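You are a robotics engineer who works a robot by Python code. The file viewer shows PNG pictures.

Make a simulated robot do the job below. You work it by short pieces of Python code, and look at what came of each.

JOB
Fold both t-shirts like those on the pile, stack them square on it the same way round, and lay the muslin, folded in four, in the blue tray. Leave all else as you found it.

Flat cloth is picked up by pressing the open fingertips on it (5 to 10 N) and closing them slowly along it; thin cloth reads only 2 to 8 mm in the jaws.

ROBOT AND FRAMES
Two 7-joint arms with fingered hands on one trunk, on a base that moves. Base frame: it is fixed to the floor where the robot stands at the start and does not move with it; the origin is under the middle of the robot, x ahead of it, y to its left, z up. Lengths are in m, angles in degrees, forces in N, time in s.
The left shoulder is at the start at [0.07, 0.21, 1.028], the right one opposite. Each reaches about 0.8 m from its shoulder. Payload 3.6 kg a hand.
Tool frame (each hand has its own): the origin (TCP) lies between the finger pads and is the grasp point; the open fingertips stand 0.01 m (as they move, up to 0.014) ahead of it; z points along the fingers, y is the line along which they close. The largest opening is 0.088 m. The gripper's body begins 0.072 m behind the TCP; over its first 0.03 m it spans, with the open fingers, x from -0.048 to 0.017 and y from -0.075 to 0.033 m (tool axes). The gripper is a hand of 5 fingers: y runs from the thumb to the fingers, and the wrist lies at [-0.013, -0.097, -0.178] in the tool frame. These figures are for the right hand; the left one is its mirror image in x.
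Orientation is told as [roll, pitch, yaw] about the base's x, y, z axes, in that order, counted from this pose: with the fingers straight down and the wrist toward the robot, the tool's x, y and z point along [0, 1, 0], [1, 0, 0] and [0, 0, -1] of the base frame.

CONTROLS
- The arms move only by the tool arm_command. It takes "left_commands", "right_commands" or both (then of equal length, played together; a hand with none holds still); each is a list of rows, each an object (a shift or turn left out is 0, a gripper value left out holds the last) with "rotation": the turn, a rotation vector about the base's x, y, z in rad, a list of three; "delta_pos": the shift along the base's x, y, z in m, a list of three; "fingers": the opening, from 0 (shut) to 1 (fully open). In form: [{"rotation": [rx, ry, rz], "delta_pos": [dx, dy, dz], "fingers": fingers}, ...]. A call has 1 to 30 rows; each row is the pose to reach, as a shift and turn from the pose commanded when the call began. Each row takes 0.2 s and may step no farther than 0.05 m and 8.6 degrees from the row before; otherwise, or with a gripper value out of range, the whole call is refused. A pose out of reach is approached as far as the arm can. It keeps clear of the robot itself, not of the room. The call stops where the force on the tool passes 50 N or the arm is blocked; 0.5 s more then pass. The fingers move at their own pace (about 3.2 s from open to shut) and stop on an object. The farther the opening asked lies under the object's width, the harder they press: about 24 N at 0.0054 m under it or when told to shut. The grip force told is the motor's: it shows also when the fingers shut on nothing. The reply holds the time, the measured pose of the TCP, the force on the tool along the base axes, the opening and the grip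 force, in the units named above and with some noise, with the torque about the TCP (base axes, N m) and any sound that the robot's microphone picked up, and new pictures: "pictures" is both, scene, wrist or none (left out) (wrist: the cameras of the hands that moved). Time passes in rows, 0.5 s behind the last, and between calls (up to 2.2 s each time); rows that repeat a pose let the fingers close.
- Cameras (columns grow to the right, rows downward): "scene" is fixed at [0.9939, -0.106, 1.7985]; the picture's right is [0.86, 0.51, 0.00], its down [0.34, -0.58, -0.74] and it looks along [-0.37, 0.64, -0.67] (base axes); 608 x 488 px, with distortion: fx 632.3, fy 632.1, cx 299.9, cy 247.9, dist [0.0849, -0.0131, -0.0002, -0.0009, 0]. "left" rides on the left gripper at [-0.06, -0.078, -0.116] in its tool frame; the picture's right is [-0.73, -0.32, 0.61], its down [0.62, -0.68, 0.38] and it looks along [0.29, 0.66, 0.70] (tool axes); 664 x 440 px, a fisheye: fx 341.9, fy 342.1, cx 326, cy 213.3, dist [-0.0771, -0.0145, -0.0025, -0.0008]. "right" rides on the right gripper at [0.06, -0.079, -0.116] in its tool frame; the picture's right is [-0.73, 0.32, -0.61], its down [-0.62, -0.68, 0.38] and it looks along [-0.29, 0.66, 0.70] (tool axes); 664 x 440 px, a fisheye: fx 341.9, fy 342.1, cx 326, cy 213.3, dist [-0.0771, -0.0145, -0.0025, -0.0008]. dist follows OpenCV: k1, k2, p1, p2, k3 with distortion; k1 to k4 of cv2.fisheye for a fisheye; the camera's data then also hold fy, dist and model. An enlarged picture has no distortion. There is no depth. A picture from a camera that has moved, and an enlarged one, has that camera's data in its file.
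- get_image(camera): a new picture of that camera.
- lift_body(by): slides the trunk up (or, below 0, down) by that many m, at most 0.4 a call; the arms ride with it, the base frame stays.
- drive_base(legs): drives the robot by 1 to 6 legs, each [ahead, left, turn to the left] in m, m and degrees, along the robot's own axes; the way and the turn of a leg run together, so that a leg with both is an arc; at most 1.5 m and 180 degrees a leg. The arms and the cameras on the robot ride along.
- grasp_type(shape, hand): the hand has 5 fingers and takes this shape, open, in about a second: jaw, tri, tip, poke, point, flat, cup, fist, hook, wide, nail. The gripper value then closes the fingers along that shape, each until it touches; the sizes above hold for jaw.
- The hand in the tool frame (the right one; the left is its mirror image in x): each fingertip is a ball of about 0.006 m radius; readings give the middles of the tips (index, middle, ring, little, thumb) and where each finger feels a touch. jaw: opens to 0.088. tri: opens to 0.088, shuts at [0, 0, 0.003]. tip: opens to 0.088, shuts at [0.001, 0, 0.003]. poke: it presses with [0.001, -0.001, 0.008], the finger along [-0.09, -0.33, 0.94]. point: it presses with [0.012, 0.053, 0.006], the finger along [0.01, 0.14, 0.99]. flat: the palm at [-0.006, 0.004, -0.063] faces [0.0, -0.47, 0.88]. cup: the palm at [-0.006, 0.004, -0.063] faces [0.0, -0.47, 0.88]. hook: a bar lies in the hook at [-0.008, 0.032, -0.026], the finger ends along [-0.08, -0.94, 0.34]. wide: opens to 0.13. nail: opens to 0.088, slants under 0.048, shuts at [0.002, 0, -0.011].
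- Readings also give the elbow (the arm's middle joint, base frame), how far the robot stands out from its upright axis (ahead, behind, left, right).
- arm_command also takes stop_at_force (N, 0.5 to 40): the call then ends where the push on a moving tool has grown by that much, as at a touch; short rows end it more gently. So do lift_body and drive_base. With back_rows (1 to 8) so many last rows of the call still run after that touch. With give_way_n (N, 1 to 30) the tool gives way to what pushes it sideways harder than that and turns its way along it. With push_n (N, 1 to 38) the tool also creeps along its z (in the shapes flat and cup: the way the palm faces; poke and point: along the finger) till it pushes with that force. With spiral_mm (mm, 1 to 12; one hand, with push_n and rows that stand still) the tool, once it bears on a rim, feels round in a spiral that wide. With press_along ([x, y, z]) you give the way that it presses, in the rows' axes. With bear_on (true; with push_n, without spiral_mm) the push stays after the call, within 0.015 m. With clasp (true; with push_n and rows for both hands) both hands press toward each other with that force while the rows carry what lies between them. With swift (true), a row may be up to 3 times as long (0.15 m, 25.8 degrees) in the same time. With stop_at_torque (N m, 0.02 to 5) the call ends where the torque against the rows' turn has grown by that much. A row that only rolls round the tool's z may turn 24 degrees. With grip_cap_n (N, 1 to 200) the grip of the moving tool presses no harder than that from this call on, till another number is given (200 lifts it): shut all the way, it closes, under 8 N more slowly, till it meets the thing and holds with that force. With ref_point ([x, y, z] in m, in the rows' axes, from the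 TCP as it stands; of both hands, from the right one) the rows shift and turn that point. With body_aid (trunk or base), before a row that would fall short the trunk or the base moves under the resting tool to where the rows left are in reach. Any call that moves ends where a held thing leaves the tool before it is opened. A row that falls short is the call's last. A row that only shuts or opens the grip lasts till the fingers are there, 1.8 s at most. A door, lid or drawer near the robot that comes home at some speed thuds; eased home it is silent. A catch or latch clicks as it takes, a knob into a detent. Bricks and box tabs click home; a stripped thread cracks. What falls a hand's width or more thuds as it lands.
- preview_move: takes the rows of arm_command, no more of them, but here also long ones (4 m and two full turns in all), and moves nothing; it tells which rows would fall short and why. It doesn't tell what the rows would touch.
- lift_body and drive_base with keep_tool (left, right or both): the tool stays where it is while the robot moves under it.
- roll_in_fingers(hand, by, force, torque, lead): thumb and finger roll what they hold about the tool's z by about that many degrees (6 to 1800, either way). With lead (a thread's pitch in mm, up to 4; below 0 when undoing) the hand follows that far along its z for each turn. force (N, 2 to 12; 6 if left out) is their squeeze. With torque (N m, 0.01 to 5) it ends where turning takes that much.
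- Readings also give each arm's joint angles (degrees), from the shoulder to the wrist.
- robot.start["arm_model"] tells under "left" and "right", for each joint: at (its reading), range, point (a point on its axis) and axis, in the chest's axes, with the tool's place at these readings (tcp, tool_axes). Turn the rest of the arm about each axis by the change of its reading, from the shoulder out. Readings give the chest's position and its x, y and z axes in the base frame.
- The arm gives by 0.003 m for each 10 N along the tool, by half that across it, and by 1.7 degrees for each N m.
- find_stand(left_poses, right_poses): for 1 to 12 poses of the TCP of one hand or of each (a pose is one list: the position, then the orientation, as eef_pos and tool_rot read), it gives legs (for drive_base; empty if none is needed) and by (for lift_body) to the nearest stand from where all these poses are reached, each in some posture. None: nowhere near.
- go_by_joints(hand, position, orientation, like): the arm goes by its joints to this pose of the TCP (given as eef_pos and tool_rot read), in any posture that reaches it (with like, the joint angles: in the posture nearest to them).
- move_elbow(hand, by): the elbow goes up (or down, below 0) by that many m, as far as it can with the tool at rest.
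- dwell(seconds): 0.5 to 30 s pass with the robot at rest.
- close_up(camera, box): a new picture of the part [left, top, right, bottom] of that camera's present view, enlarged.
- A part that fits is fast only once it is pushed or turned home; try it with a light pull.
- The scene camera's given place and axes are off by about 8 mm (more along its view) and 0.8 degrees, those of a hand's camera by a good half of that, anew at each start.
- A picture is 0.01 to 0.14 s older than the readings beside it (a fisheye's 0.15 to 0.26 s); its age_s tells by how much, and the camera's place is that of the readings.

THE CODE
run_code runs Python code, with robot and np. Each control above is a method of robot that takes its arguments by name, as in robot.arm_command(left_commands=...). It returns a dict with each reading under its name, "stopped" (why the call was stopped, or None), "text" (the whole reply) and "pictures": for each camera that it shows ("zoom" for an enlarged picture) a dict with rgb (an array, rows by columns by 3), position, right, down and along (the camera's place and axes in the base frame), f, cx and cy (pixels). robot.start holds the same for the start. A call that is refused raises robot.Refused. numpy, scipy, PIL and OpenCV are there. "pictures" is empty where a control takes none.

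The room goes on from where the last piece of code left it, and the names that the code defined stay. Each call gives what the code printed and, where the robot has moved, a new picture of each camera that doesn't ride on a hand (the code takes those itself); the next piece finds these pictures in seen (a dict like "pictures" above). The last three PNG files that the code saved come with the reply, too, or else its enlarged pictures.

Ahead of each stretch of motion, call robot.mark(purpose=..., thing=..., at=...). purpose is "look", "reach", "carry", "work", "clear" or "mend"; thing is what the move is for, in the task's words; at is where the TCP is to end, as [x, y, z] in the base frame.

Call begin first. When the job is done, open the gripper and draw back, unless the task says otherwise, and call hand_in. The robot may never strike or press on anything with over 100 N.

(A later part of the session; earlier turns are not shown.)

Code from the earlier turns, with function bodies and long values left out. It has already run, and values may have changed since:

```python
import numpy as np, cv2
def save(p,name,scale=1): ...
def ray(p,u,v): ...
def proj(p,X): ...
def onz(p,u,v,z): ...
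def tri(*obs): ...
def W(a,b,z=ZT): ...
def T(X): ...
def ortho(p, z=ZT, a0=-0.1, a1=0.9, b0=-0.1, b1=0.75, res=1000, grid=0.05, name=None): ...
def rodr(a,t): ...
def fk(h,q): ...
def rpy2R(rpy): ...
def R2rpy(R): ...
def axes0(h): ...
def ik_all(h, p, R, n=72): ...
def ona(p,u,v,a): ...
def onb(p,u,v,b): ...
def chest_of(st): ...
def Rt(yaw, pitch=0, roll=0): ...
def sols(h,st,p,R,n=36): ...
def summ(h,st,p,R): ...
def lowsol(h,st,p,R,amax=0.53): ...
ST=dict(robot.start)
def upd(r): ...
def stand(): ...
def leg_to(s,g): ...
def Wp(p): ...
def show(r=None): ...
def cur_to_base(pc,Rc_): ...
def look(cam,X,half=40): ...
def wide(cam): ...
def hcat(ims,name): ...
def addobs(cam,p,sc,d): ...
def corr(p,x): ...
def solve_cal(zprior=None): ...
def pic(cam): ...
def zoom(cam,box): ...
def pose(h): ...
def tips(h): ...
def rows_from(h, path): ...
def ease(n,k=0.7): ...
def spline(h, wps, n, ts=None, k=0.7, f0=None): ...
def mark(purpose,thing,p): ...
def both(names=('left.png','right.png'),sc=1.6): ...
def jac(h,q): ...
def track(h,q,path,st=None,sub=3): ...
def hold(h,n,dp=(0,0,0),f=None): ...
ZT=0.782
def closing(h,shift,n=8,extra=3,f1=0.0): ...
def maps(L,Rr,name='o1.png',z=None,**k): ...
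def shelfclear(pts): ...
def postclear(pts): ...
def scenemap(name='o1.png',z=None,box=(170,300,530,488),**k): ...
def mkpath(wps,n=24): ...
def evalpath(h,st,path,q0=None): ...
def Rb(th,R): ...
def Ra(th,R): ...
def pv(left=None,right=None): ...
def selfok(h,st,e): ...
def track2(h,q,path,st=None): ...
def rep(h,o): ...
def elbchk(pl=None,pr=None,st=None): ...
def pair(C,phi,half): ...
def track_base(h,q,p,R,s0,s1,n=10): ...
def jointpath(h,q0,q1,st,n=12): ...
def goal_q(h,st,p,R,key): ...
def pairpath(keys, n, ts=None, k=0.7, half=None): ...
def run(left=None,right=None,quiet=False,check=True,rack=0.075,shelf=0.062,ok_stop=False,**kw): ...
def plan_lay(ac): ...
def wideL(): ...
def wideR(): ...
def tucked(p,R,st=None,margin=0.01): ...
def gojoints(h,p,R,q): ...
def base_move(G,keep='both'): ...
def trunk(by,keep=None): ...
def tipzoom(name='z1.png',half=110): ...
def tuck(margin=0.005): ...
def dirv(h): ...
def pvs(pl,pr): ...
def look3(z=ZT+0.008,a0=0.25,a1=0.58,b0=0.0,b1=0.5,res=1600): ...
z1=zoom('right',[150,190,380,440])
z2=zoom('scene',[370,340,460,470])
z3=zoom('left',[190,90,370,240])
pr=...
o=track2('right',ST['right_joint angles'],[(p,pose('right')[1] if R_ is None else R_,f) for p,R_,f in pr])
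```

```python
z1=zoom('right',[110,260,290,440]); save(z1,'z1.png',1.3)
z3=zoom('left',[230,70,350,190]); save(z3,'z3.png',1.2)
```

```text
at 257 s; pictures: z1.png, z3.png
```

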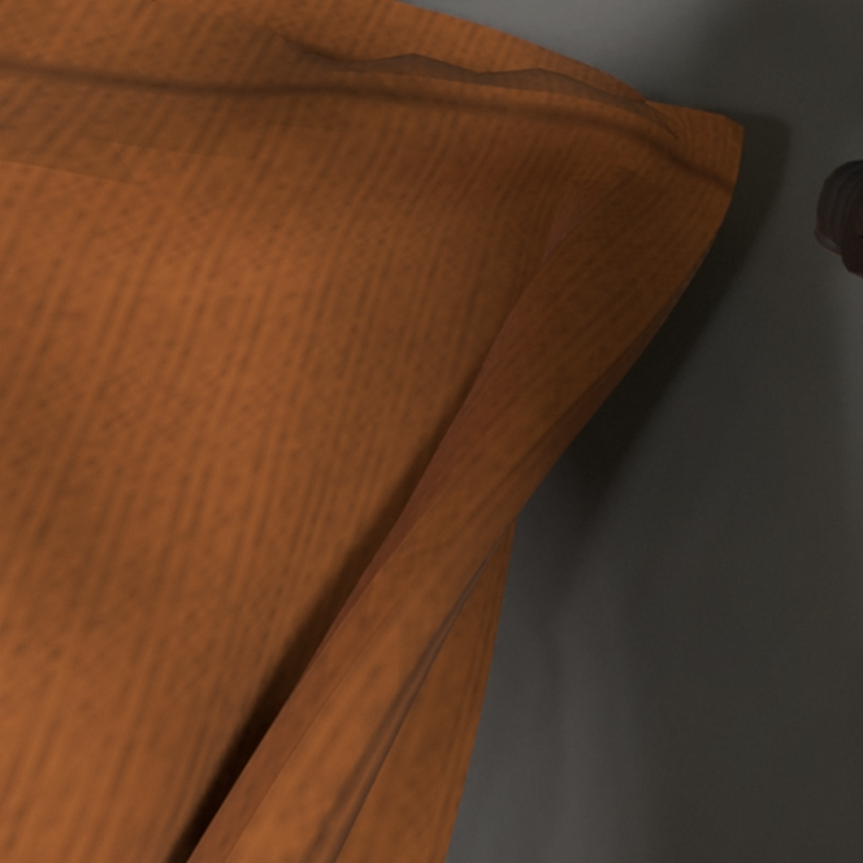

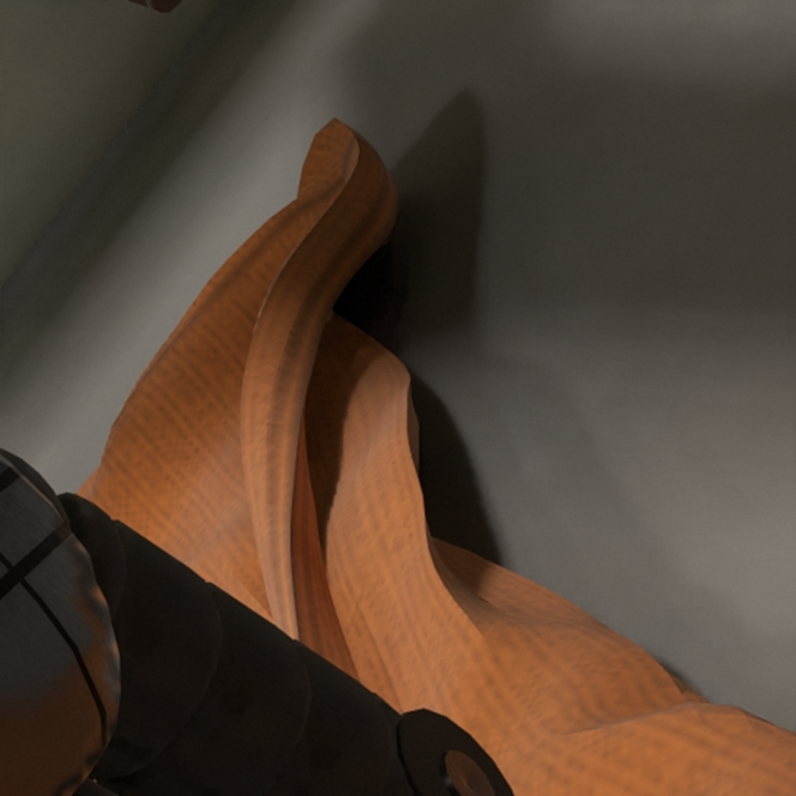

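```python
X=tri((z1,745/1.3,127/1.3),(z3,335/1.2,120/1.2)); print(X)
try: print(T(X[0] if isinstance(X,tuple) else X))
except Exception as e: print(e)
# seam curve in left view and ridge outline in right view
cl=np.array([(385,200),(352,245),(320,290),(298,350),(287,420),(283,500),(287,580)])/1.2
cr=np.array([(740,185),(700,265),(640,345),(580,425),(520,510),(470,590),(410,690),(340,840)])/1.3
from scipy.interpolate import interp1d
crd=interp1d(np.arange(len(cr)),cr,axis=0)(np.linspace(0,len(cr)-1,200))
for u,v in cl:
    best=None
    for z in np.arange(0.785,0.85,0.001):
        P=np.array(onz(z3,u,v,z)); P=P if len(P)==3 else np.r_[P,z]
        uv=proj(z1,Wp(P)); d=np.min(np.linalg.norm(crd-uv,axis=1))
        if best is None or d<best[0]: best=(d,P)
    print(np.round(best[1],3),round(best[0],1))
```

```text
(array([0.9226, 0.6813, 0.8028]), [0.0006, 0.0006])
[0.5509 0.3984 0.8028]
[0.918 0.68  0.785] 466.3
[0.908 0.677 0.785] 463.5
[0.897 0.673 0.785] 460.5
[0.886 0.66  0.785] 453.9
[0.877 0.641 0.785] 444.8
[0.868 0.618 0.785] 434.1
[0.861 0.595 0.785] 423.9
at 257 s; pictures: none, as the robot has not moved
```

```python
for u,v in cl:
    best=None
    for z in np.arange(0.785,0.85,0.001):
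        P=np.array(onz(z3,u,v,z))
        uv=proj(z1,P); d=np.min(np.linalg.norm(crd-uv,axis=1))
        if best is None or d<best[0]: best=(d,P)
    print(np.round(T(best[1]),3),round(best[0],1))
# second ridge
for (u,v) in [(408,372),(418,450),(430,540)]:
    print([np.round(T(onz(z3,u/1.2,v/1.2,z)),3) for z in (0.79,0.80,0.81)])
for (u,v) in [(515,525),(485,680),(447,850)]:
    print([np.round(T(onz(z1,u/1.3,v/1.3,z)),3) for z in (0.79,0.80,0.81)])
print('left crest')
for (u,v) in [(540,265),(440,440),(330,630),(200,850)]:
    print([np.round(T(onz(z1,u/1.3,v/1.3,z)),3) for z in (0.795,0.805,0.815)])
for (u,v) in [(300,240),(255,330),(243,420),(262,560)]:
    print([np.round(T(onz(z3,u/1.2,v/1.2,z)),3) for z in (0.795,0.805,0.815)])
```

```text
[0.538 0.37  0.796] 1.9
[0.525 0.36  0.8  ] 3.3
[0.513 0.349 0.804] 2.1
[0.5   0.336 0.806] 3.0
[0.487 0.318 0.808] 3.3
[0.478 0.323 0.798] 98.2
[0.468 0.327 0.787] 188.8
[array([0.509, 0.332, 0.79 ]), array([0.504, 0.31 , 0.8  ]), array([0.499, 0.289, 0.81 ])]
[array([0.497, 0.311, 0.79 ]), array([0.492, 0.291, 0.8  ]), array([0.488, 0.271, 0.81 ])]
[array([0.483, 0.29 , 0.79 ]), array([0.48 , 0.271, 0.8  ]), array([0.477, 0.252, 0.81 ])]
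[array([0.511, 0.341, 0.79 ]), array([0.508, 0.341, 0.8  ]), array([0.504, 0.341, 0.81 ])]
[array([0.508, 0.324, 0.79 ]), array([0.504, 0.325, 0.8  ]), array([0.501, 0.326, 0.81 ])]
[array([0.504, 0.308, 0.79 ]), array([0.5  , 0.311, 0.8  ]), array([0.497, 0.313, 0.81 ])]
left crest
[array([0.513, 0.377, 0.795]), array([0.509, 0.374, 0.805]), array([0.505, 0.372, 0.815])]
[array([0.499, 0.354, 0.795]), array([0.496, 0.353, 0.805]), array([0.493, 0.352, 0.815])]
[array([0.487, 0.335, 0.795]), array([0.485, 0.336, 0.805]), array([0.483, 0.336, 0.815])]
[array([0.477, 0.32 , 0.795]), array([0.476, 0.321, 0.805]), array([0.474, 0.322, 0.815])]
[array([0.528, 0.395, 0.795]), array([0.521, 0.368, 0.805]), array([0.515, 0.341, 0.815])]
[array([0.507, 0.385, 0.795]), array([0.502, 0.359, 0.805]), array([0.497, 0.333, 0.815])]
[array([0.489, 0.364, 0.795]), array([0.486, 0.339, 0.805]), array([0.482, 0.314, 0.815])]
[array([0.468, 0.322, 0.795]), array([0.466, 0.301, 0.805]), array([0.463, 0.279, 0.815])]
at 257 s; pictures: none, as the robot has not moved
```

```python
for yaw in (105,115,125,135):
  for pit in (-8,-15):
    p=np.array([0.519,0.364,0.80]); R=Rt(yaw,pit)
    pr=spline('right',[((0.525,0.368,0.835),R,None),(p,R,None)],14)
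    o=track2('right',ST['right_joint angles'],pr); print(yaw,pit,end=' '); rep('right',o)
    try:
        x=tucked(p,R); o2=track2('right',x[1],[(p,R,None)]); print('    tucked',np.round(x[2],3),np.round(x[1]),'rack',round(postclear(o2[0][1]),3))
    except Exception as e: print('   none',e)
```

```text
105 -8   right shelf 0.106 rack 0.029 q6 -55 q4 60..73 flags [] end [ 28  28 -35  60  46 -30  -9] [ 0.59 -0.02  1.06]
    tucked [0.393 0.046 1.086] [ 43. -19.  73.  60.  -2. -53. -85.] rack 0.11
105 -15   right shelf 0.107 rack 0.018 q6 -55 q4 61..75 flags [] end [ 28  33 -45  61  48 -17  -3] [ 0.61 -0.03  1.07]
    tucked [0.393 0.036 1.076] [ 41. -19.  74.  61.   9. -54. -92.] rack 0.096
115 -8   right shelf 0.107 rack 0.016 q6 -55 q4 55..73 flags [] end [ 31  29 -38  55  67 -31 -34] [ 0.6  -0.01  1.07]
    tucked [0.413 0.073 1.111] [  52.  -16.   90.   55.  -12.  -59. -100.] rack 0.105
115 -15   right shelf 0.107 rack 0.007 q6 -55 q4 55..74 flags [] end [ 32  33 -48  55  87 -19 -45] [ 0.61 -0.02  1.08]
    tucked [0.416 0.062 1.098] [  49.  -15.   88.   55.    0.  -61. -105.] rack 0.09
125 -8   right shelf 0.107 rack 0.010 q6 -55 q4 47..73 flags [] end [ 34  27 -36  47  82 -37 -57] [0.59 0.   1.08]
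    tucked [0.44  0.076 1.111] [  53.  -10.   89.   47.  -14.  -63. -105.] rack 0.096
125 -15   right shelf 0.107 rack 0.000 q6 -54 q4 47..73 flags [] end [ 33  29 -39  47  99 -32 -71] [ 0.6  -0.01  1.08]
    tucked [0.447 0.069 1.102] [  50.   -9.   89.   47.   -4.  -66. -110.] rack 0.08
135 -8   right shelf 0.107 rack 0.006 q6 -54 q4 36..72 flags [] end [ 39  24 -34  36  89 -46 -76] [0.58 0.03 1.09]
    tucked [0.476 0.08  1.116] [  54.   -4.   90.   36.  -18.  -66. -109.] rack 0.083
135 -15   right shelf 0.108 rack 0.000 q6 -54 q4 33..73 flags [] end [ 38  25 -35  33 103 -45 -89] [0.58 0.02 1.09]
    tucked [0.49  0.072 1.108] [  52.   -1.   89.   33.   -9.  -68. -113.] rack 0.066
at 257 s; pictures: none, as the robot has not moved
```

```python
print([j['range'] for j in robot.start['arm_model']['right']['joints']] if 'joints' in robot.start['arm_model']['right'] else robot.start['arm_model']['right'])
for yaw in (15,0,-12):
  for pit,rol in ((-5,0),(-5,8),(-12,0),(0,10)):
    p=np.array([0.519,0.364,0.80]); R=Rt(yaw,pit,rol)
    pr=spline('right',[((0.525,0.368,0.835),R,None),(p,R,None)],14)
    o=track2('right',ST['right_joint angles'],pr); print(yaw,pit,rol,np.round(R[:,2],2),end=' '); rep('right',o); print('     ',pvs(None,pr))
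```

```text
{'at': [141.28, 7.27, -112.48, 104.5, 99.37, -66.68, 92.65], 'range': [[-66.0, 170.0], [-23.0, 147.0], [-147.0, 147.0], [2.0, 144.0], [-164.0, 164.0], [-81.0, 81.0], [-172.0, 172.0]], 'point': [[0.0683, -0.1442, 0.0], [0.0683, -0.2121, -0.0001], [0.1253, -0.2239, 0.0712], [0.2691, -0.2247, 0.2333], [0.3083, -0.1359, 0.2229], [0.3489, 0.0462, 0.1566], [0.3821, 0.0465, 0.1127]], 'axis': [[0.0, -1.0, -0.0018], [0.7813, 0.0011, -0.6242], [0.6192, -0.128, 0.7748], [-0.6917, 0.3781, 0.6153], [0.2049, 0.9197, -0.3349], [0.7959, 0.0427, 0.604], [0.6043, 0.0057, -0.7967]], 'slides': [False, False, False, False, False, False, False], 'tcp': [0.4463, 0.0601, -0.0209], 'tool_axes': [[-0.0006, 1.0, 0.0067], [1.0, 0.0006, 0.0032], [0.0032, 0.0067, -1.0]]}
15 -5 0 [ 0.08  0.02 -1.  ]   right shelf 0.090 rack 0.114 q6 -78 q4 30..69 flags [] end [ 42  -4 -10  30 -41 -71  96] [0.44 0.06 1.09]
      every row is in reach
15 -5 8 [ 0.05  0.16 -0.99]   right shelf 0.099 rack 0.113 q6 -74 q4 45..69 flags [] end [ 33  -3  -8  45 -41 -68  96] [0.45 0.02 1.06]
      every row is in reach
15 -12 0 [ 0.2   0.05 -0.98]   right shelf 0.100 rack 0.114 q6 -77 q4 21..69 flags [] end [ 45  -6 -13  21 -48 -70 105] [0.43 0.07 1.1 ]
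      every row is in reach
15 0 10 [-0.04  0.17 -0.98]   right shelf 0.094 rack 0.113 q6 -73 q4 49..69 flags [] end [ 31  -2  -6  49 -36 -67  92] [0.45 0.02 1.05]
      every row is in reach
0 -5 0 [ 0.09  0.   -1.  ]   right shelf 0.080 rack 0.114 q6 -80 q4 13..69 flags [(11, 'X'), (12, 'X'), (13, 'X')] end [ 51  -6  -6  13 -42 -75 111] [0.43 0.09 1.13]
      right hand would fall short: row 13, 14 (row 13: the arm is stretched; short by 0.019 m and 0.0 degrees; the last pose is in reach with the trunk moved by -0.15 m; with b
0 -5 8 [ 0.09  0.14 -0.99]   right shelf 0.093 rack 0.114 q6 -79 q4 21..69 flags [] end [ 46  -6  -6  21 -45 -71 115] [0.43 0.07 1.11]
      every row is in reach
0 -12 0 [ 0.21  0.   -0.98]   right shelf 0.089 rack 0.115 q6 -81 q4 17..69 flags [(10, 'X'), (11, 'X'), (12, 'X'), (13, 'X')] end [ 48  -7  -9  17 -47 -80 114] [0.42 0.08 1.12]
      right hand would fall short: row 12, 13, 14 (row 12: the arm is stretched; short by 0.009 m and 4.0 degrees; the last pose is in reach with the trunk moved by -0.15 m; wi
0 0 10 [ 0.    0.17 -0.98]   right shelf 0.089 rack 0.114 q6 -78 q4 35..69 flags [] end [ 39  -4  -3  35 -41 -72 109] [0.44 0.05 1.08]
      every row is in reach
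-12 -5 0 [ 0.09 -0.02 -1.  ]   right shelf 0.069 rack 0.115 q6 -81 q4 15..69 flags [(9, 'X'), (10, 'X'), (11, 'X'), (12, 'X'), (13, 'X')] end [ 52 -10  32  15 -76 -79 116] [0.43 0.09 1.13]
      right hand would fall short: row 11, 12, 13, 14 (row 11: the arm is stretched; short by 0.007 m and 6.0 degrees; the last pose is in reach with the trunk moved by -0.1 m;
-12 -5 8 [ 0.11  0.12 -0.99]   right shelf 0.081 rack 0.115 q6 -79 q4 13..69 flags [(11, 'X'), (12, 'X'), (13, 'X')] end [ 53 -11  44  13 -92 -71 123] [0.43 0.09 1.13]
      right hand would fall short: row 13, 14 (row 13: joint 6 at its end (1 is at the shoulder); short by 0.019 m and 1.0 degrees; the last pose is in reach with the trunk mov
-12 -12 0 [ 0.2  -0.04 -0.98]   right shelf 0.079 rack 0.115 q6 -79 q4 12..69 flags [(9, 'X'), (10, 'X'), (11, 'X'), (12, 'X'), (13, 'X')] end [ 54  -4  32  12 -79 -78 109] [0.46 0.1  1.14]
      right hand would fall short: row 10, 11, 12, 13, 14 (row 10: the arm is stretched; short by 0.006 m and 6.0 degrees; the last pose is in reach with the trunk moved by -0.
-12 0 10 [ 0.04  0.17 -0.98]   right shelf 0.084 rack 0.114 q6 -80 q4 18..69 flags [(13, 'X')] end [ 49  -6   4  18 -48 -73 123] [0.43 0.08 1.12]
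      right hand would fall short: row 14 (row 14: the arm is stretched; short by 0.007 m and 0.0 degrees; the last pose is in reach with the trunk moved by -0.1 m; with body_a
at 257 s; pictures: scene
```

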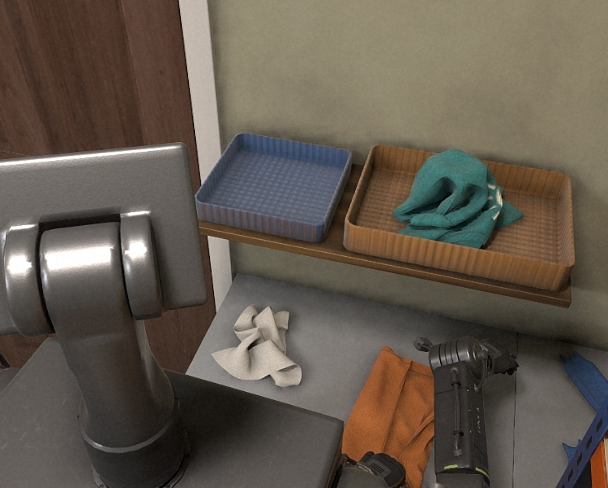

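```python
R=Rt(3,0,10)
pr=spline('right',[((0.526,0.369,0.838),Rt(10,-1,8),0.62),((0.520,0.366,0.812),R,0.62)],11)
print(pvs(None,pr))
mark('reach','orange t-shirt: right side seam near the hem',(0.520,0.366,0.80))
r=run(right=pr); print(tips('right'))
L,Rr=both()
z1=zoom('right',[200,170,440,410]); save(z1,'z1.png',1.2)
```

```text
every row is in reach
stopped: None t 259.4
left [0.4257 0.1255 0.8241] [-3.  -6.1 66.2] F [ 0.4  0.5 -0.2] w 0.0003 g 23.6 elb [ 0.07 -0.02  1.02] q [ 26  -1 -83  85 -13 -67  69]
right [0.5195 0.3663 0.8123] [10.1  0.   3.1] F [ 0.4 -0.6 -0.4] w 0.0532 g 0.1 elb [0.45 0.03 1.07] q [ 36  -1 -11  44 -33 -76 105]
stand [ 0.243 -0.229 87.8    1.297] out [0.65, 0.27, 0.27, 0.32]
[[0.55127872 0.37310086 0.81005473]
 [0.55334633 0.35896253 0.8078248 ]
 [0.55341301 0.34478731 0.80804536]
 [0.55647589 0.33076325 0.81517098]
 [0.48627979 0.36392563 0.80925204]]
at 261 s; pictures: scene, left.png, right.png, z1.png
```

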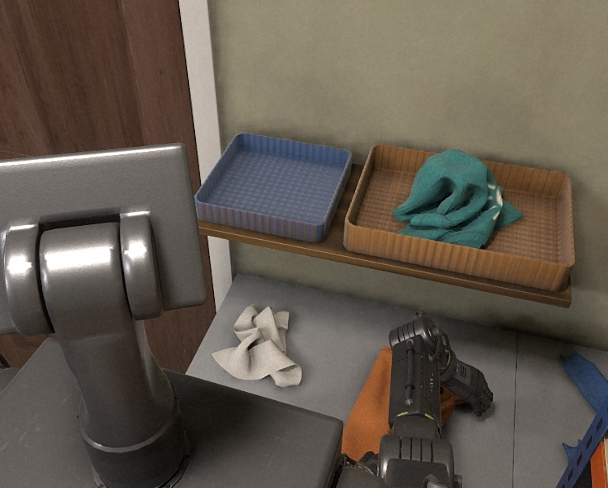

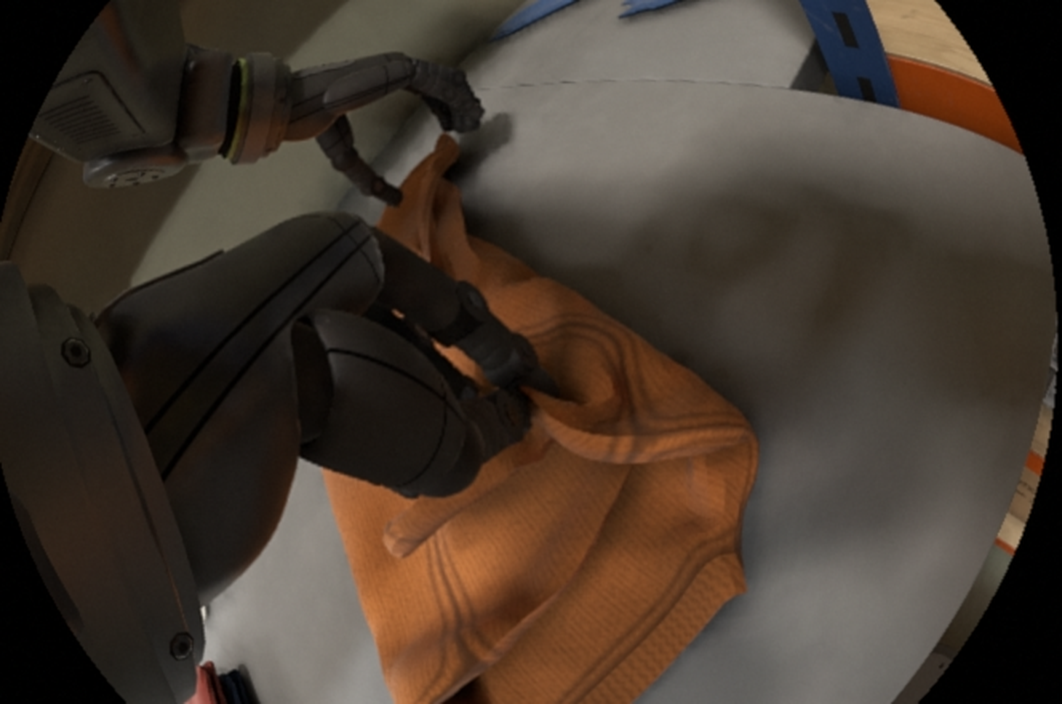

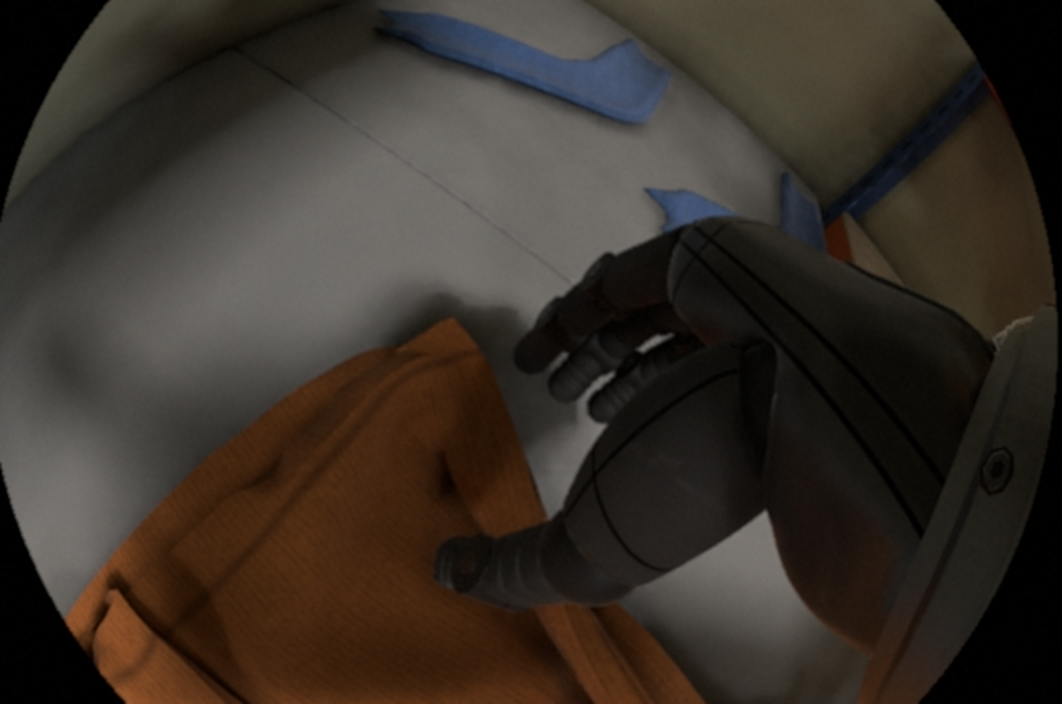

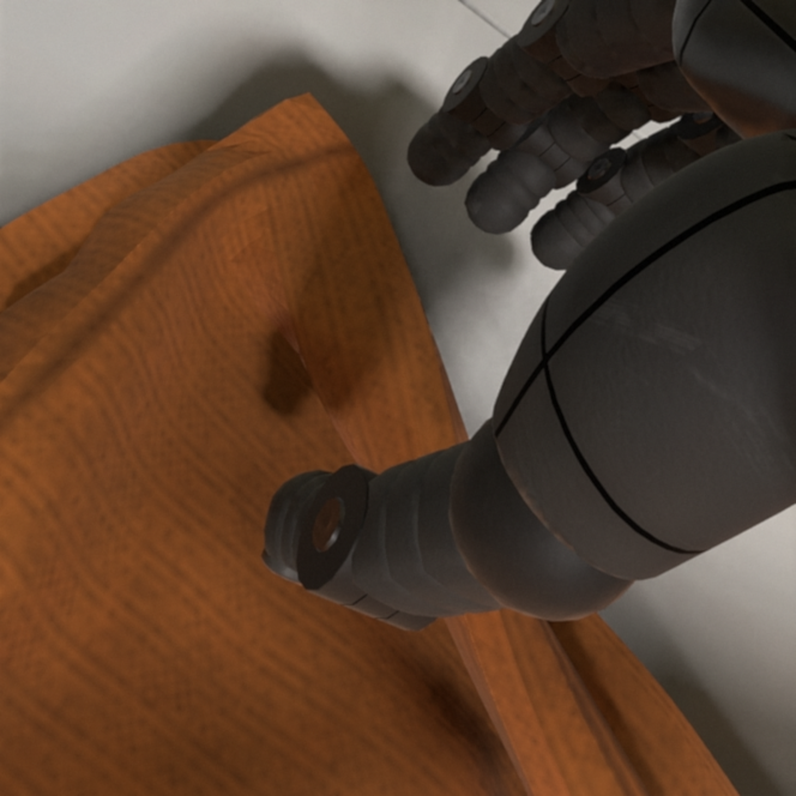

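```python
mark('work','orange t-shirt: pinch the right side seam',(0.519,0.362,0.8015))
pr=spline('right',[((0.521,0.362,0.8015),None,None)],2)
p0=pr[-1][0]
for i in range(1,10): pr.append((p0+np.array([-0.003*i/9,0,0]),None,0.62*(1-i/9)))
pr+=[pr[-1]]*3
p1=pr[-1][0]
pr+=[(p1+np.array(d),None,0.0) for d in [(0,0,0.005),(0.0,0.001,0.014),(0.0,0.002,0.025),(0.0,0.003,0.034),(0.0,0.003,0.038)]]
r=run(right=pr)
L,Rr=both()
z3=zoom('left',[210,60,370,220]); save(z3,'z3.png',1.2)
```

```text
stopped: None t 265.9
left [0.4257 0.1256 0.8241] [-3.  -6.1 66.2] F [ 0.1  0.4 -0.3] w 0.0003 g 24.1 elb [ 0.07 -0.02  1.02] q [ 26  -1 -83  85 -13 -67  69]
right [0.5183 0.3654 0.8392] [10.   0.1  2.7] F [ 0.1 -0.7 -0.6] w 0.009 g 24.3 elb [0.45 0.03 1.06] q [ 34  -1 -10  53 -33 -81 101]
stand [ 0.243 -0.229 87.8    1.297] out [0.65, 0.27, 0.27, 0.3]
at 267 s; pictures: scene, left.png, right.png, z3.png
```

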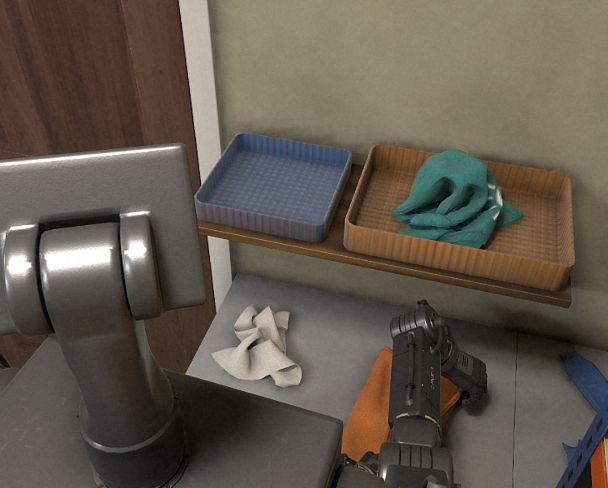

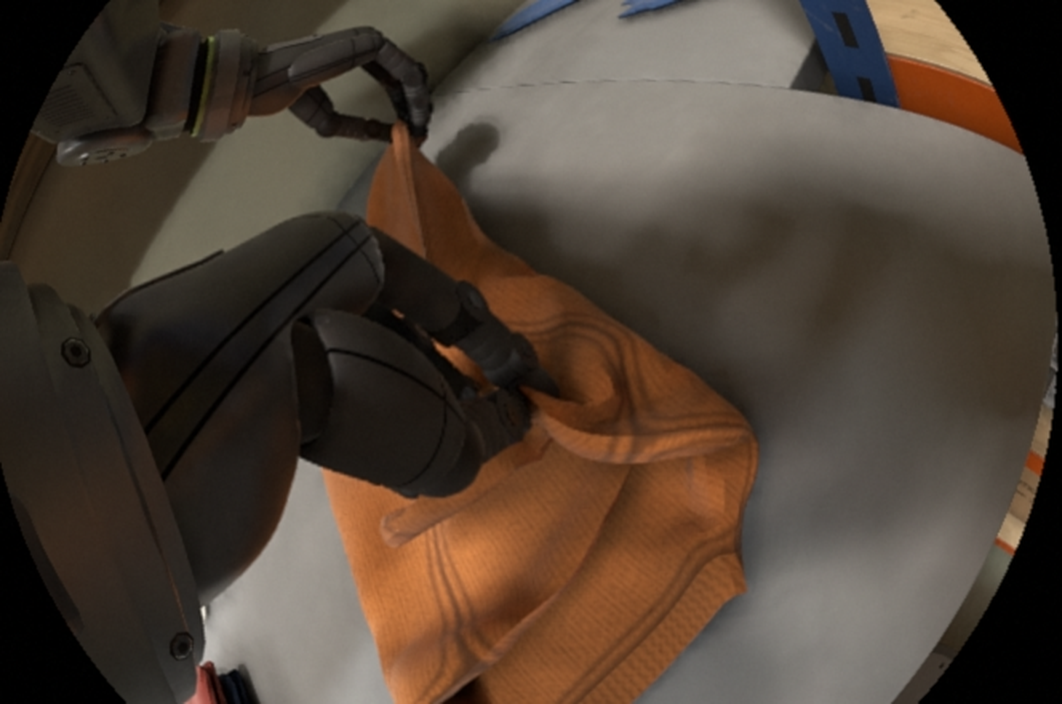

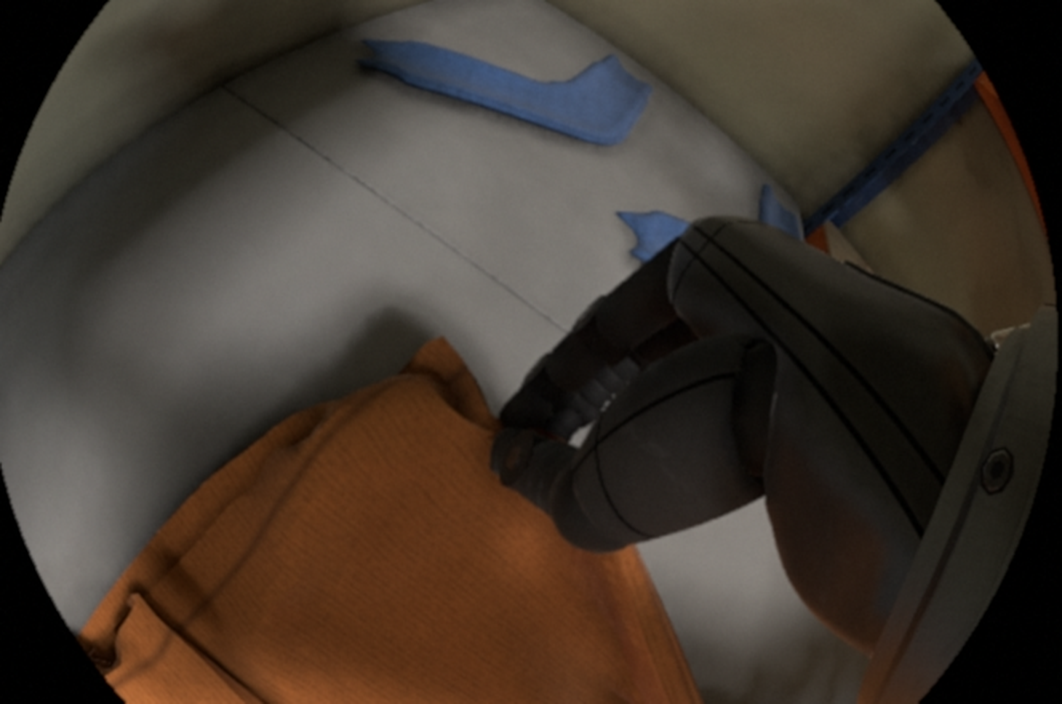

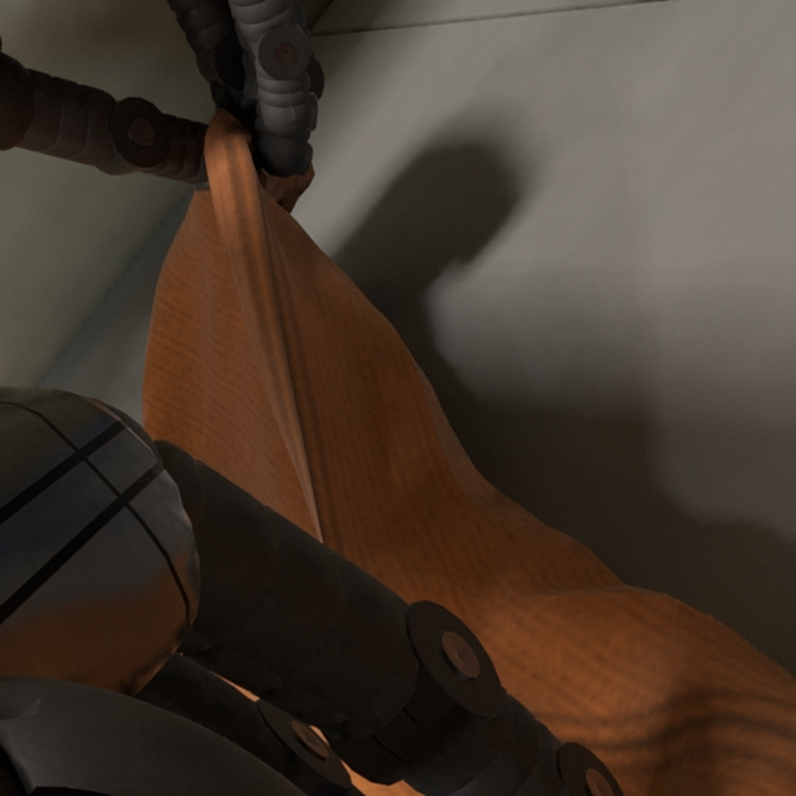

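```python
z1=zoom('right',[170,170,350,350]); save(z1,'z1.png',1.2)
for (u,v) in [(300,225),(385,320),(440,410),(480,475),(560,540),(625,585)]:
    print([np.round(T(onz(z3,u/1.2,v/1.2,z)),3) for z in (0.788,0.80,0.81)])
zs=zoom('scene',[330,330,500,488]); save(zs,'z2.png',1.2)
zr=zoom('right',[20,140,320,440]); ortho(zr,z=ZT+0.006,a0=0.33,a1=0.62,b0=0.25,b1=0.5,res=2500,name='o1.png')
```

```text
[array([0.539, 0.448, 0.788]), array([0.531, 0.413, 0.8  ]), array([0.524, 0.384, 0.81 ])]
[array([0.516, 0.36 , 0.788]), array([0.509, 0.332, 0.8  ]), array([0.504, 0.309, 0.81 ])]
[array([0.498, 0.308, 0.788]), array([0.493, 0.284, 0.8  ]), array([0.489, 0.265, 0.81 ])]
[array([0.488, 0.277, 0.788]), array([0.484, 0.256, 0.8  ]), array([0.48 , 0.239, 0.81 ])]
[array([0.482, 0.24 , 0.788]), array([0.478, 0.222, 0.8  ]), array([0.475, 0.207, 0.81 ])]
[array([0.479, 0.216, 0.788]), array([0.475, 0.2  , 0.8  ]), array([0.472, 0.187, 0.81 ])]
at 270 s; pictures: z1.png, z2.png, o1.png
```

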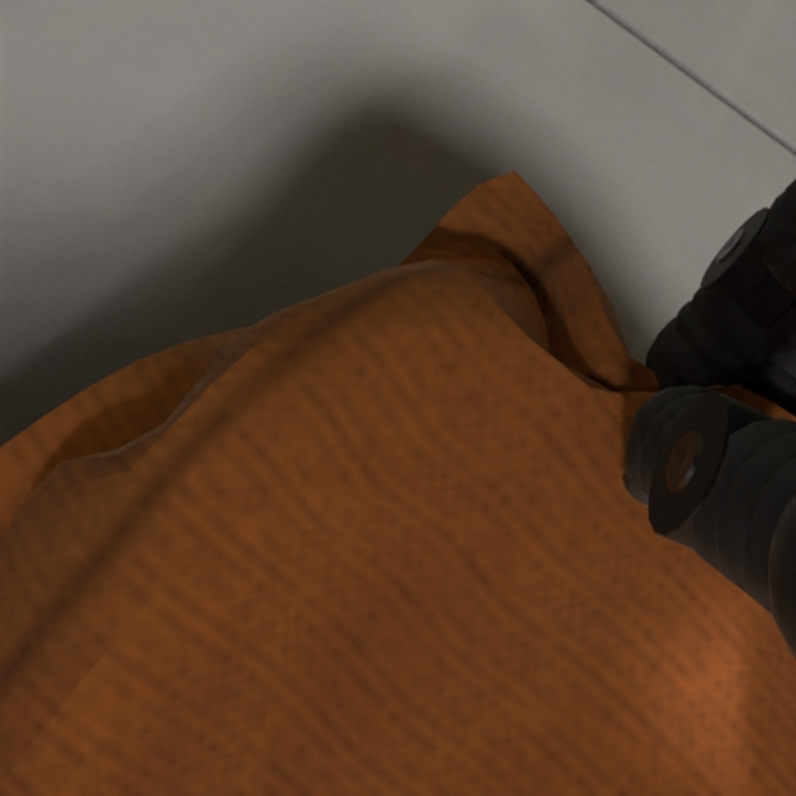

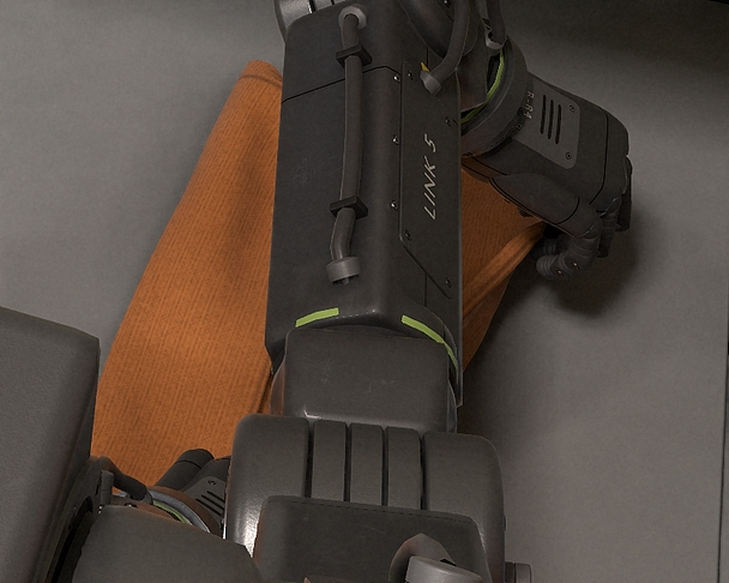

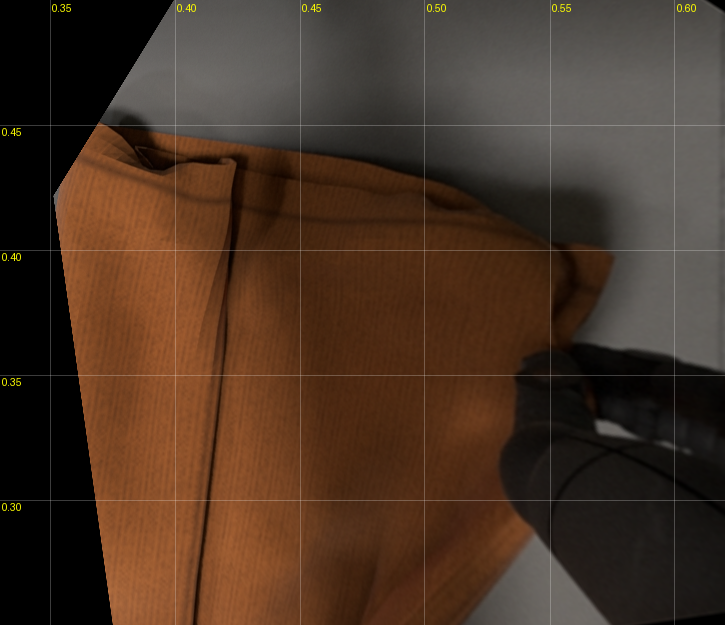

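```python
pr=spline('right',[((0.502,0.368,0.834),Rt(12,-6,10),None),((0.483,0.371,0.822),Rt(22,-14,9),None),((0.466,0.373,0.808),Rt(28,-20,8),None)],9)
pl=spline('left',[((0.414,0.1255,0.815),Rt(66,-6,-2),None)],9)
o=track2('right',ST['right_joint angles'],pr); rep('right',o); print(pvs(pl,pr))
mark('work','orange t-shirt: lay the right flap over',(0.466,0.373,0.808))
r=run(left=pl,right=pr)
V=look3(a0=0.27,a1=0.61)
```

```text
right shelf 0.092 rack 0.165 q6 -80 q4 44..53 flags [] end [ 31  -3 -26  44 -50 -68 104] [0.43 0.01 1.05]
every row is in reach
stopped: None t 273.1
left [0.414  0.1254 0.8147] [-2.3 -6.2 66.2] F [ 0.6  0.4 -0.6] w 0.0003 g 24.4 elb [ 0.06 -0.02  1.02] q [ 25   1 -83  85 -14 -66  70]
right [0.4653 0.3725 0.8086] [  8.  -19.7  28.2] F [ 1.  -0.9  0.6] w 0.0065 g 24.2 elb [0.44 0.01 1.05] q [ 30  -1 -30  47 -46 -69 104]
stand [ 0.243 -0.229 87.8    1.297] out [0.63, 0.27, 0.27, 0.27]
at 273 s; pictures: scene, left.png, right.png, o1.png
```

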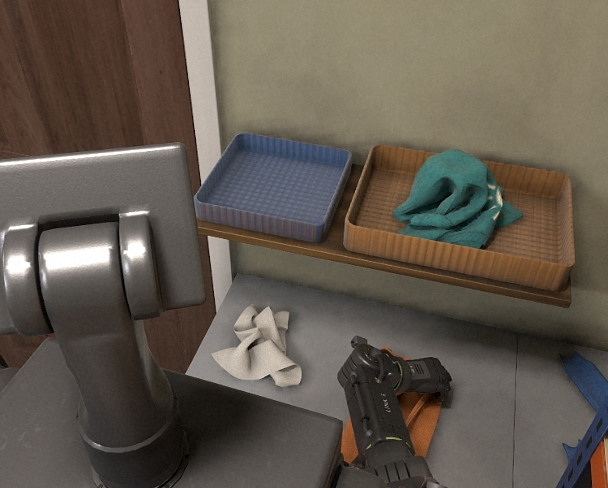

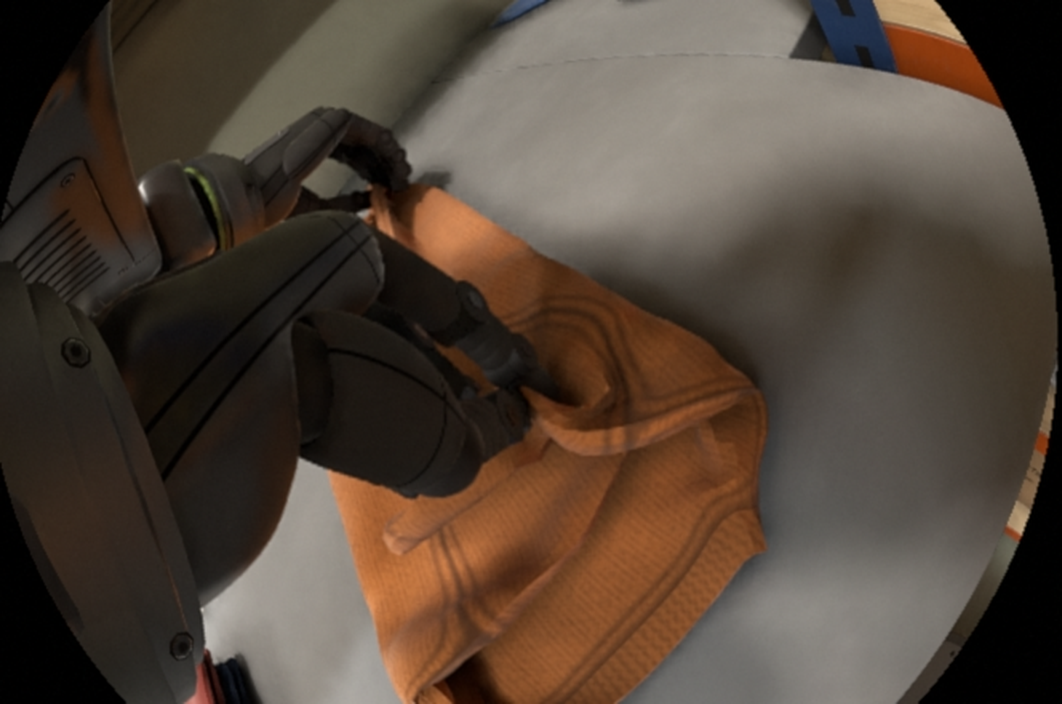

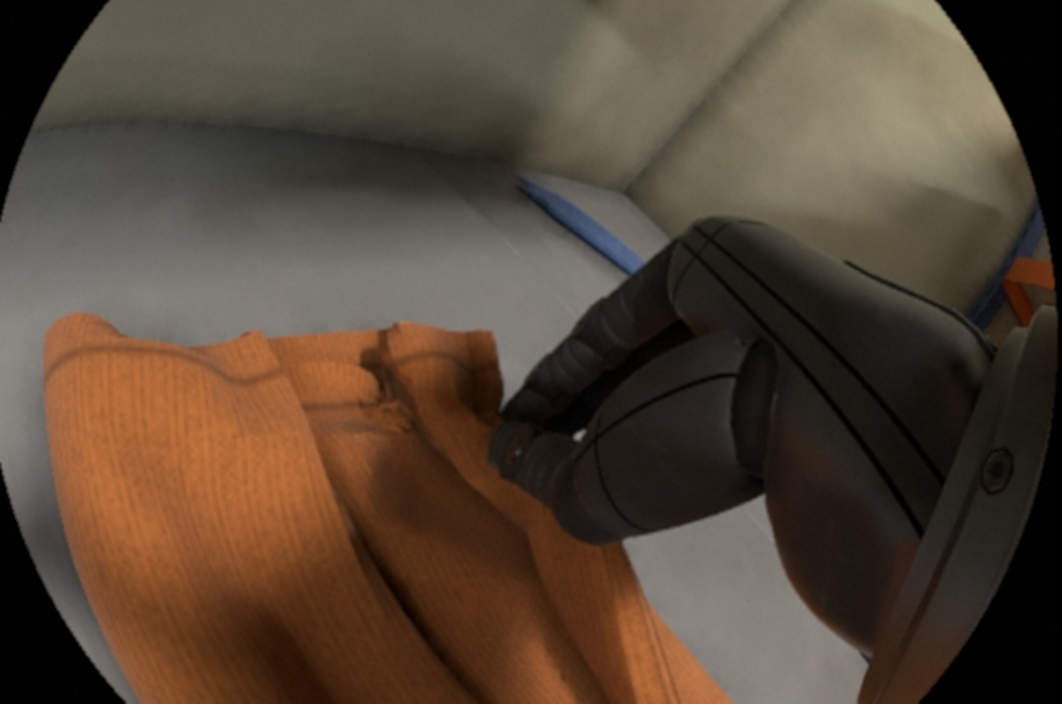

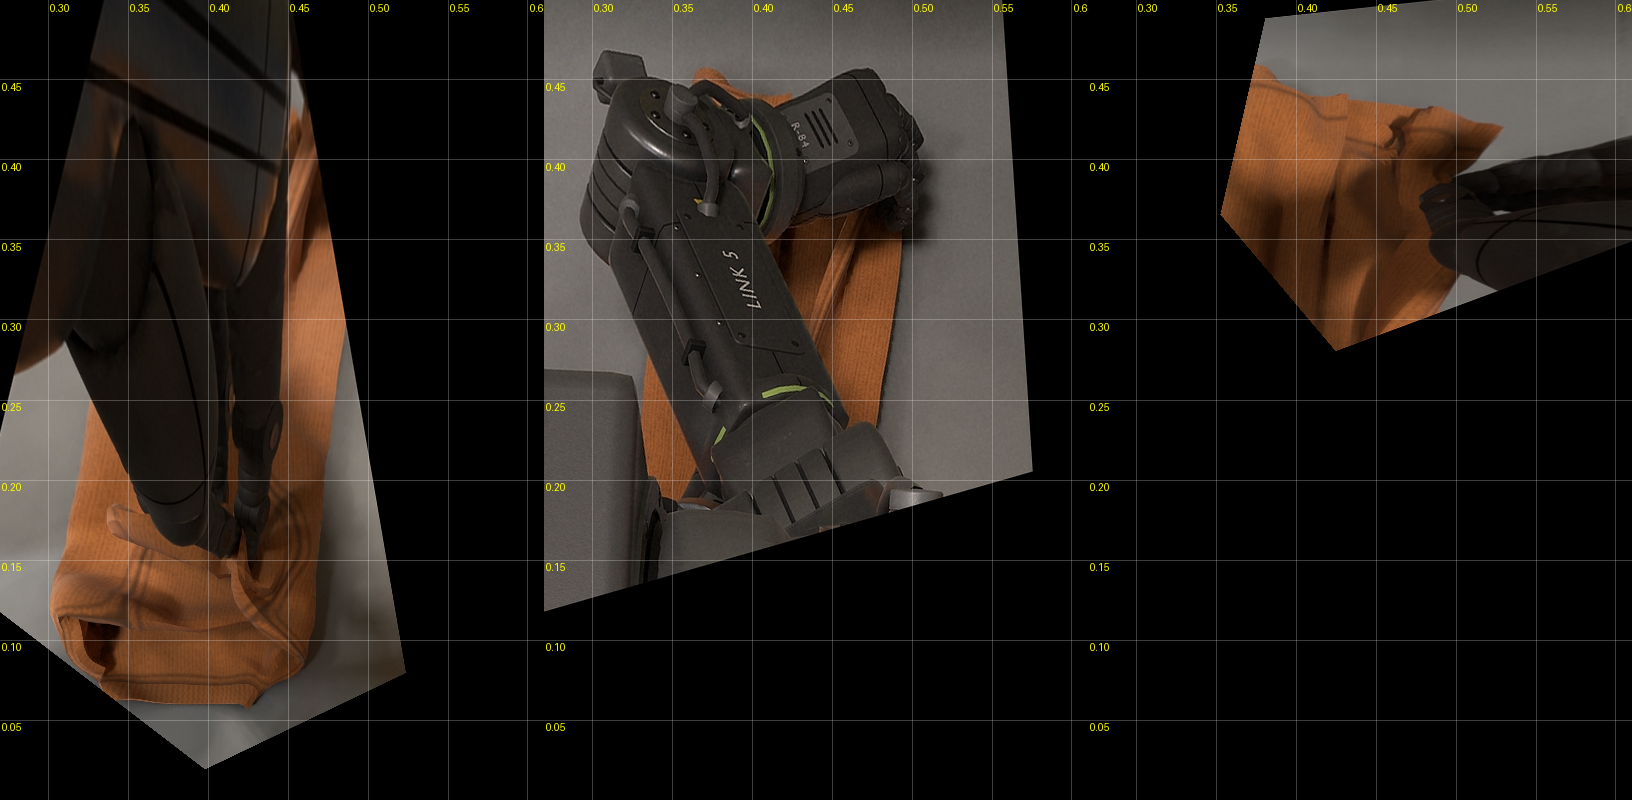

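```python
RR=Rt(28,-20,8)
pr=[(np.array(p),R_,f) for p,R_,f in [((0.472,0.372,0.810),RR,0.0),((0.481,0.371,0.811),RR,0.0),((0.487,0.370,0.811),RR,0.0),((0.487,0.370,0.810),RR,0.12),((0.484,0.370,0.810),RR,0.2),((0.479,0.370,0.809),RR,0.28),((0.470,0.371,0.809),RR,0.3),((0.459,0.372,0.809),RR,0.3),((0.449,0.372,0.811),RR,0.3),((0.443,0.370,0.822),Rt(33,-18,7),0.3),((0.444,0.362,0.842),Rt(40,-16,5),0.3),((0.448,0.350,0.862),Rt(47,-14,3),0.3),((0.452,0.338,0.875),Rt(54,-12,2),0.3),((0.455,0.330,0.880),Rt(60,-11,0),0.3)]]
RL=Rt(66,-6,-2)
pl=[(np.array(p),R_,f) for p,R_,f in [((0.415,0.1255,0.815),RL,0.0),((0.416,0.1255,0.814),RL,0.0),((0.417,0.1255,0.813),RL,0.0),((0.416,0.125,0.813),RL,0.1),((0.414,0.123,0.813),RL,0.2),((0.411,0.121,0.813),RL,0.3),((0.406,0.118,0.813),RL,0.36),((0.400,0.115,0.815),RL,0.36),((0.393,0.112,0.822),RL,0.36),((0.382,0.109,0.836),Rt(68,-6,-1),0.36),((0.366,0.106,0.852),Rt(70,-6,0),0.36),((0.348,0.103,0.864),Rt(71,-6,0),0.36),((0.334,0.101,0.870),Rt(72,-6,0),0.36),((0.328,0.100,0.872),Rt(72,-6,0),0.36)]]
o=track2('right',ST['right_joint angles'],pr); rep('right',o); print(pvs(pl,pr))
mark('clear','orange t-shirt: let go of the right flap',(0.455,0.33,0.88))
r=run(left=pl,right=pr)
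V=look3(a0=0.27,a1=0.61)
```

```text
right shelf 0.130 rack 0.115 q6 -73 q4 44..90 flags [] end [ 18  14 -29  90 -20 -72  60] [ 0.52 -0.05  1.02]
every row is in reach
stopped: None t 276.4
left [0.3282 0.1004 0.8722] [ 0.3 -5.9 71.6] F [ 0.2  0.5 -0.4] w 0.0299 g 0.0 elb [-0.   -0.07  1.  ] q [ 13  12 -73 111 -20 -81  59]
right [0.456  0.3304 0.8797] [  0.1 -11.3  60.3] F [ 0.5 -0.4 -0.4] w 0.0274 g 0.0 elb [ 0.53 -0.05  1.02] q [ 19  17 -32  91 -18 -73  62]
stand [ 0.243 -0.229 87.8    1.296] out [0.61, 0.27, 0.31, 0.36]
at 276 s; pictures: scene, left.png, right.png, o1.png
```

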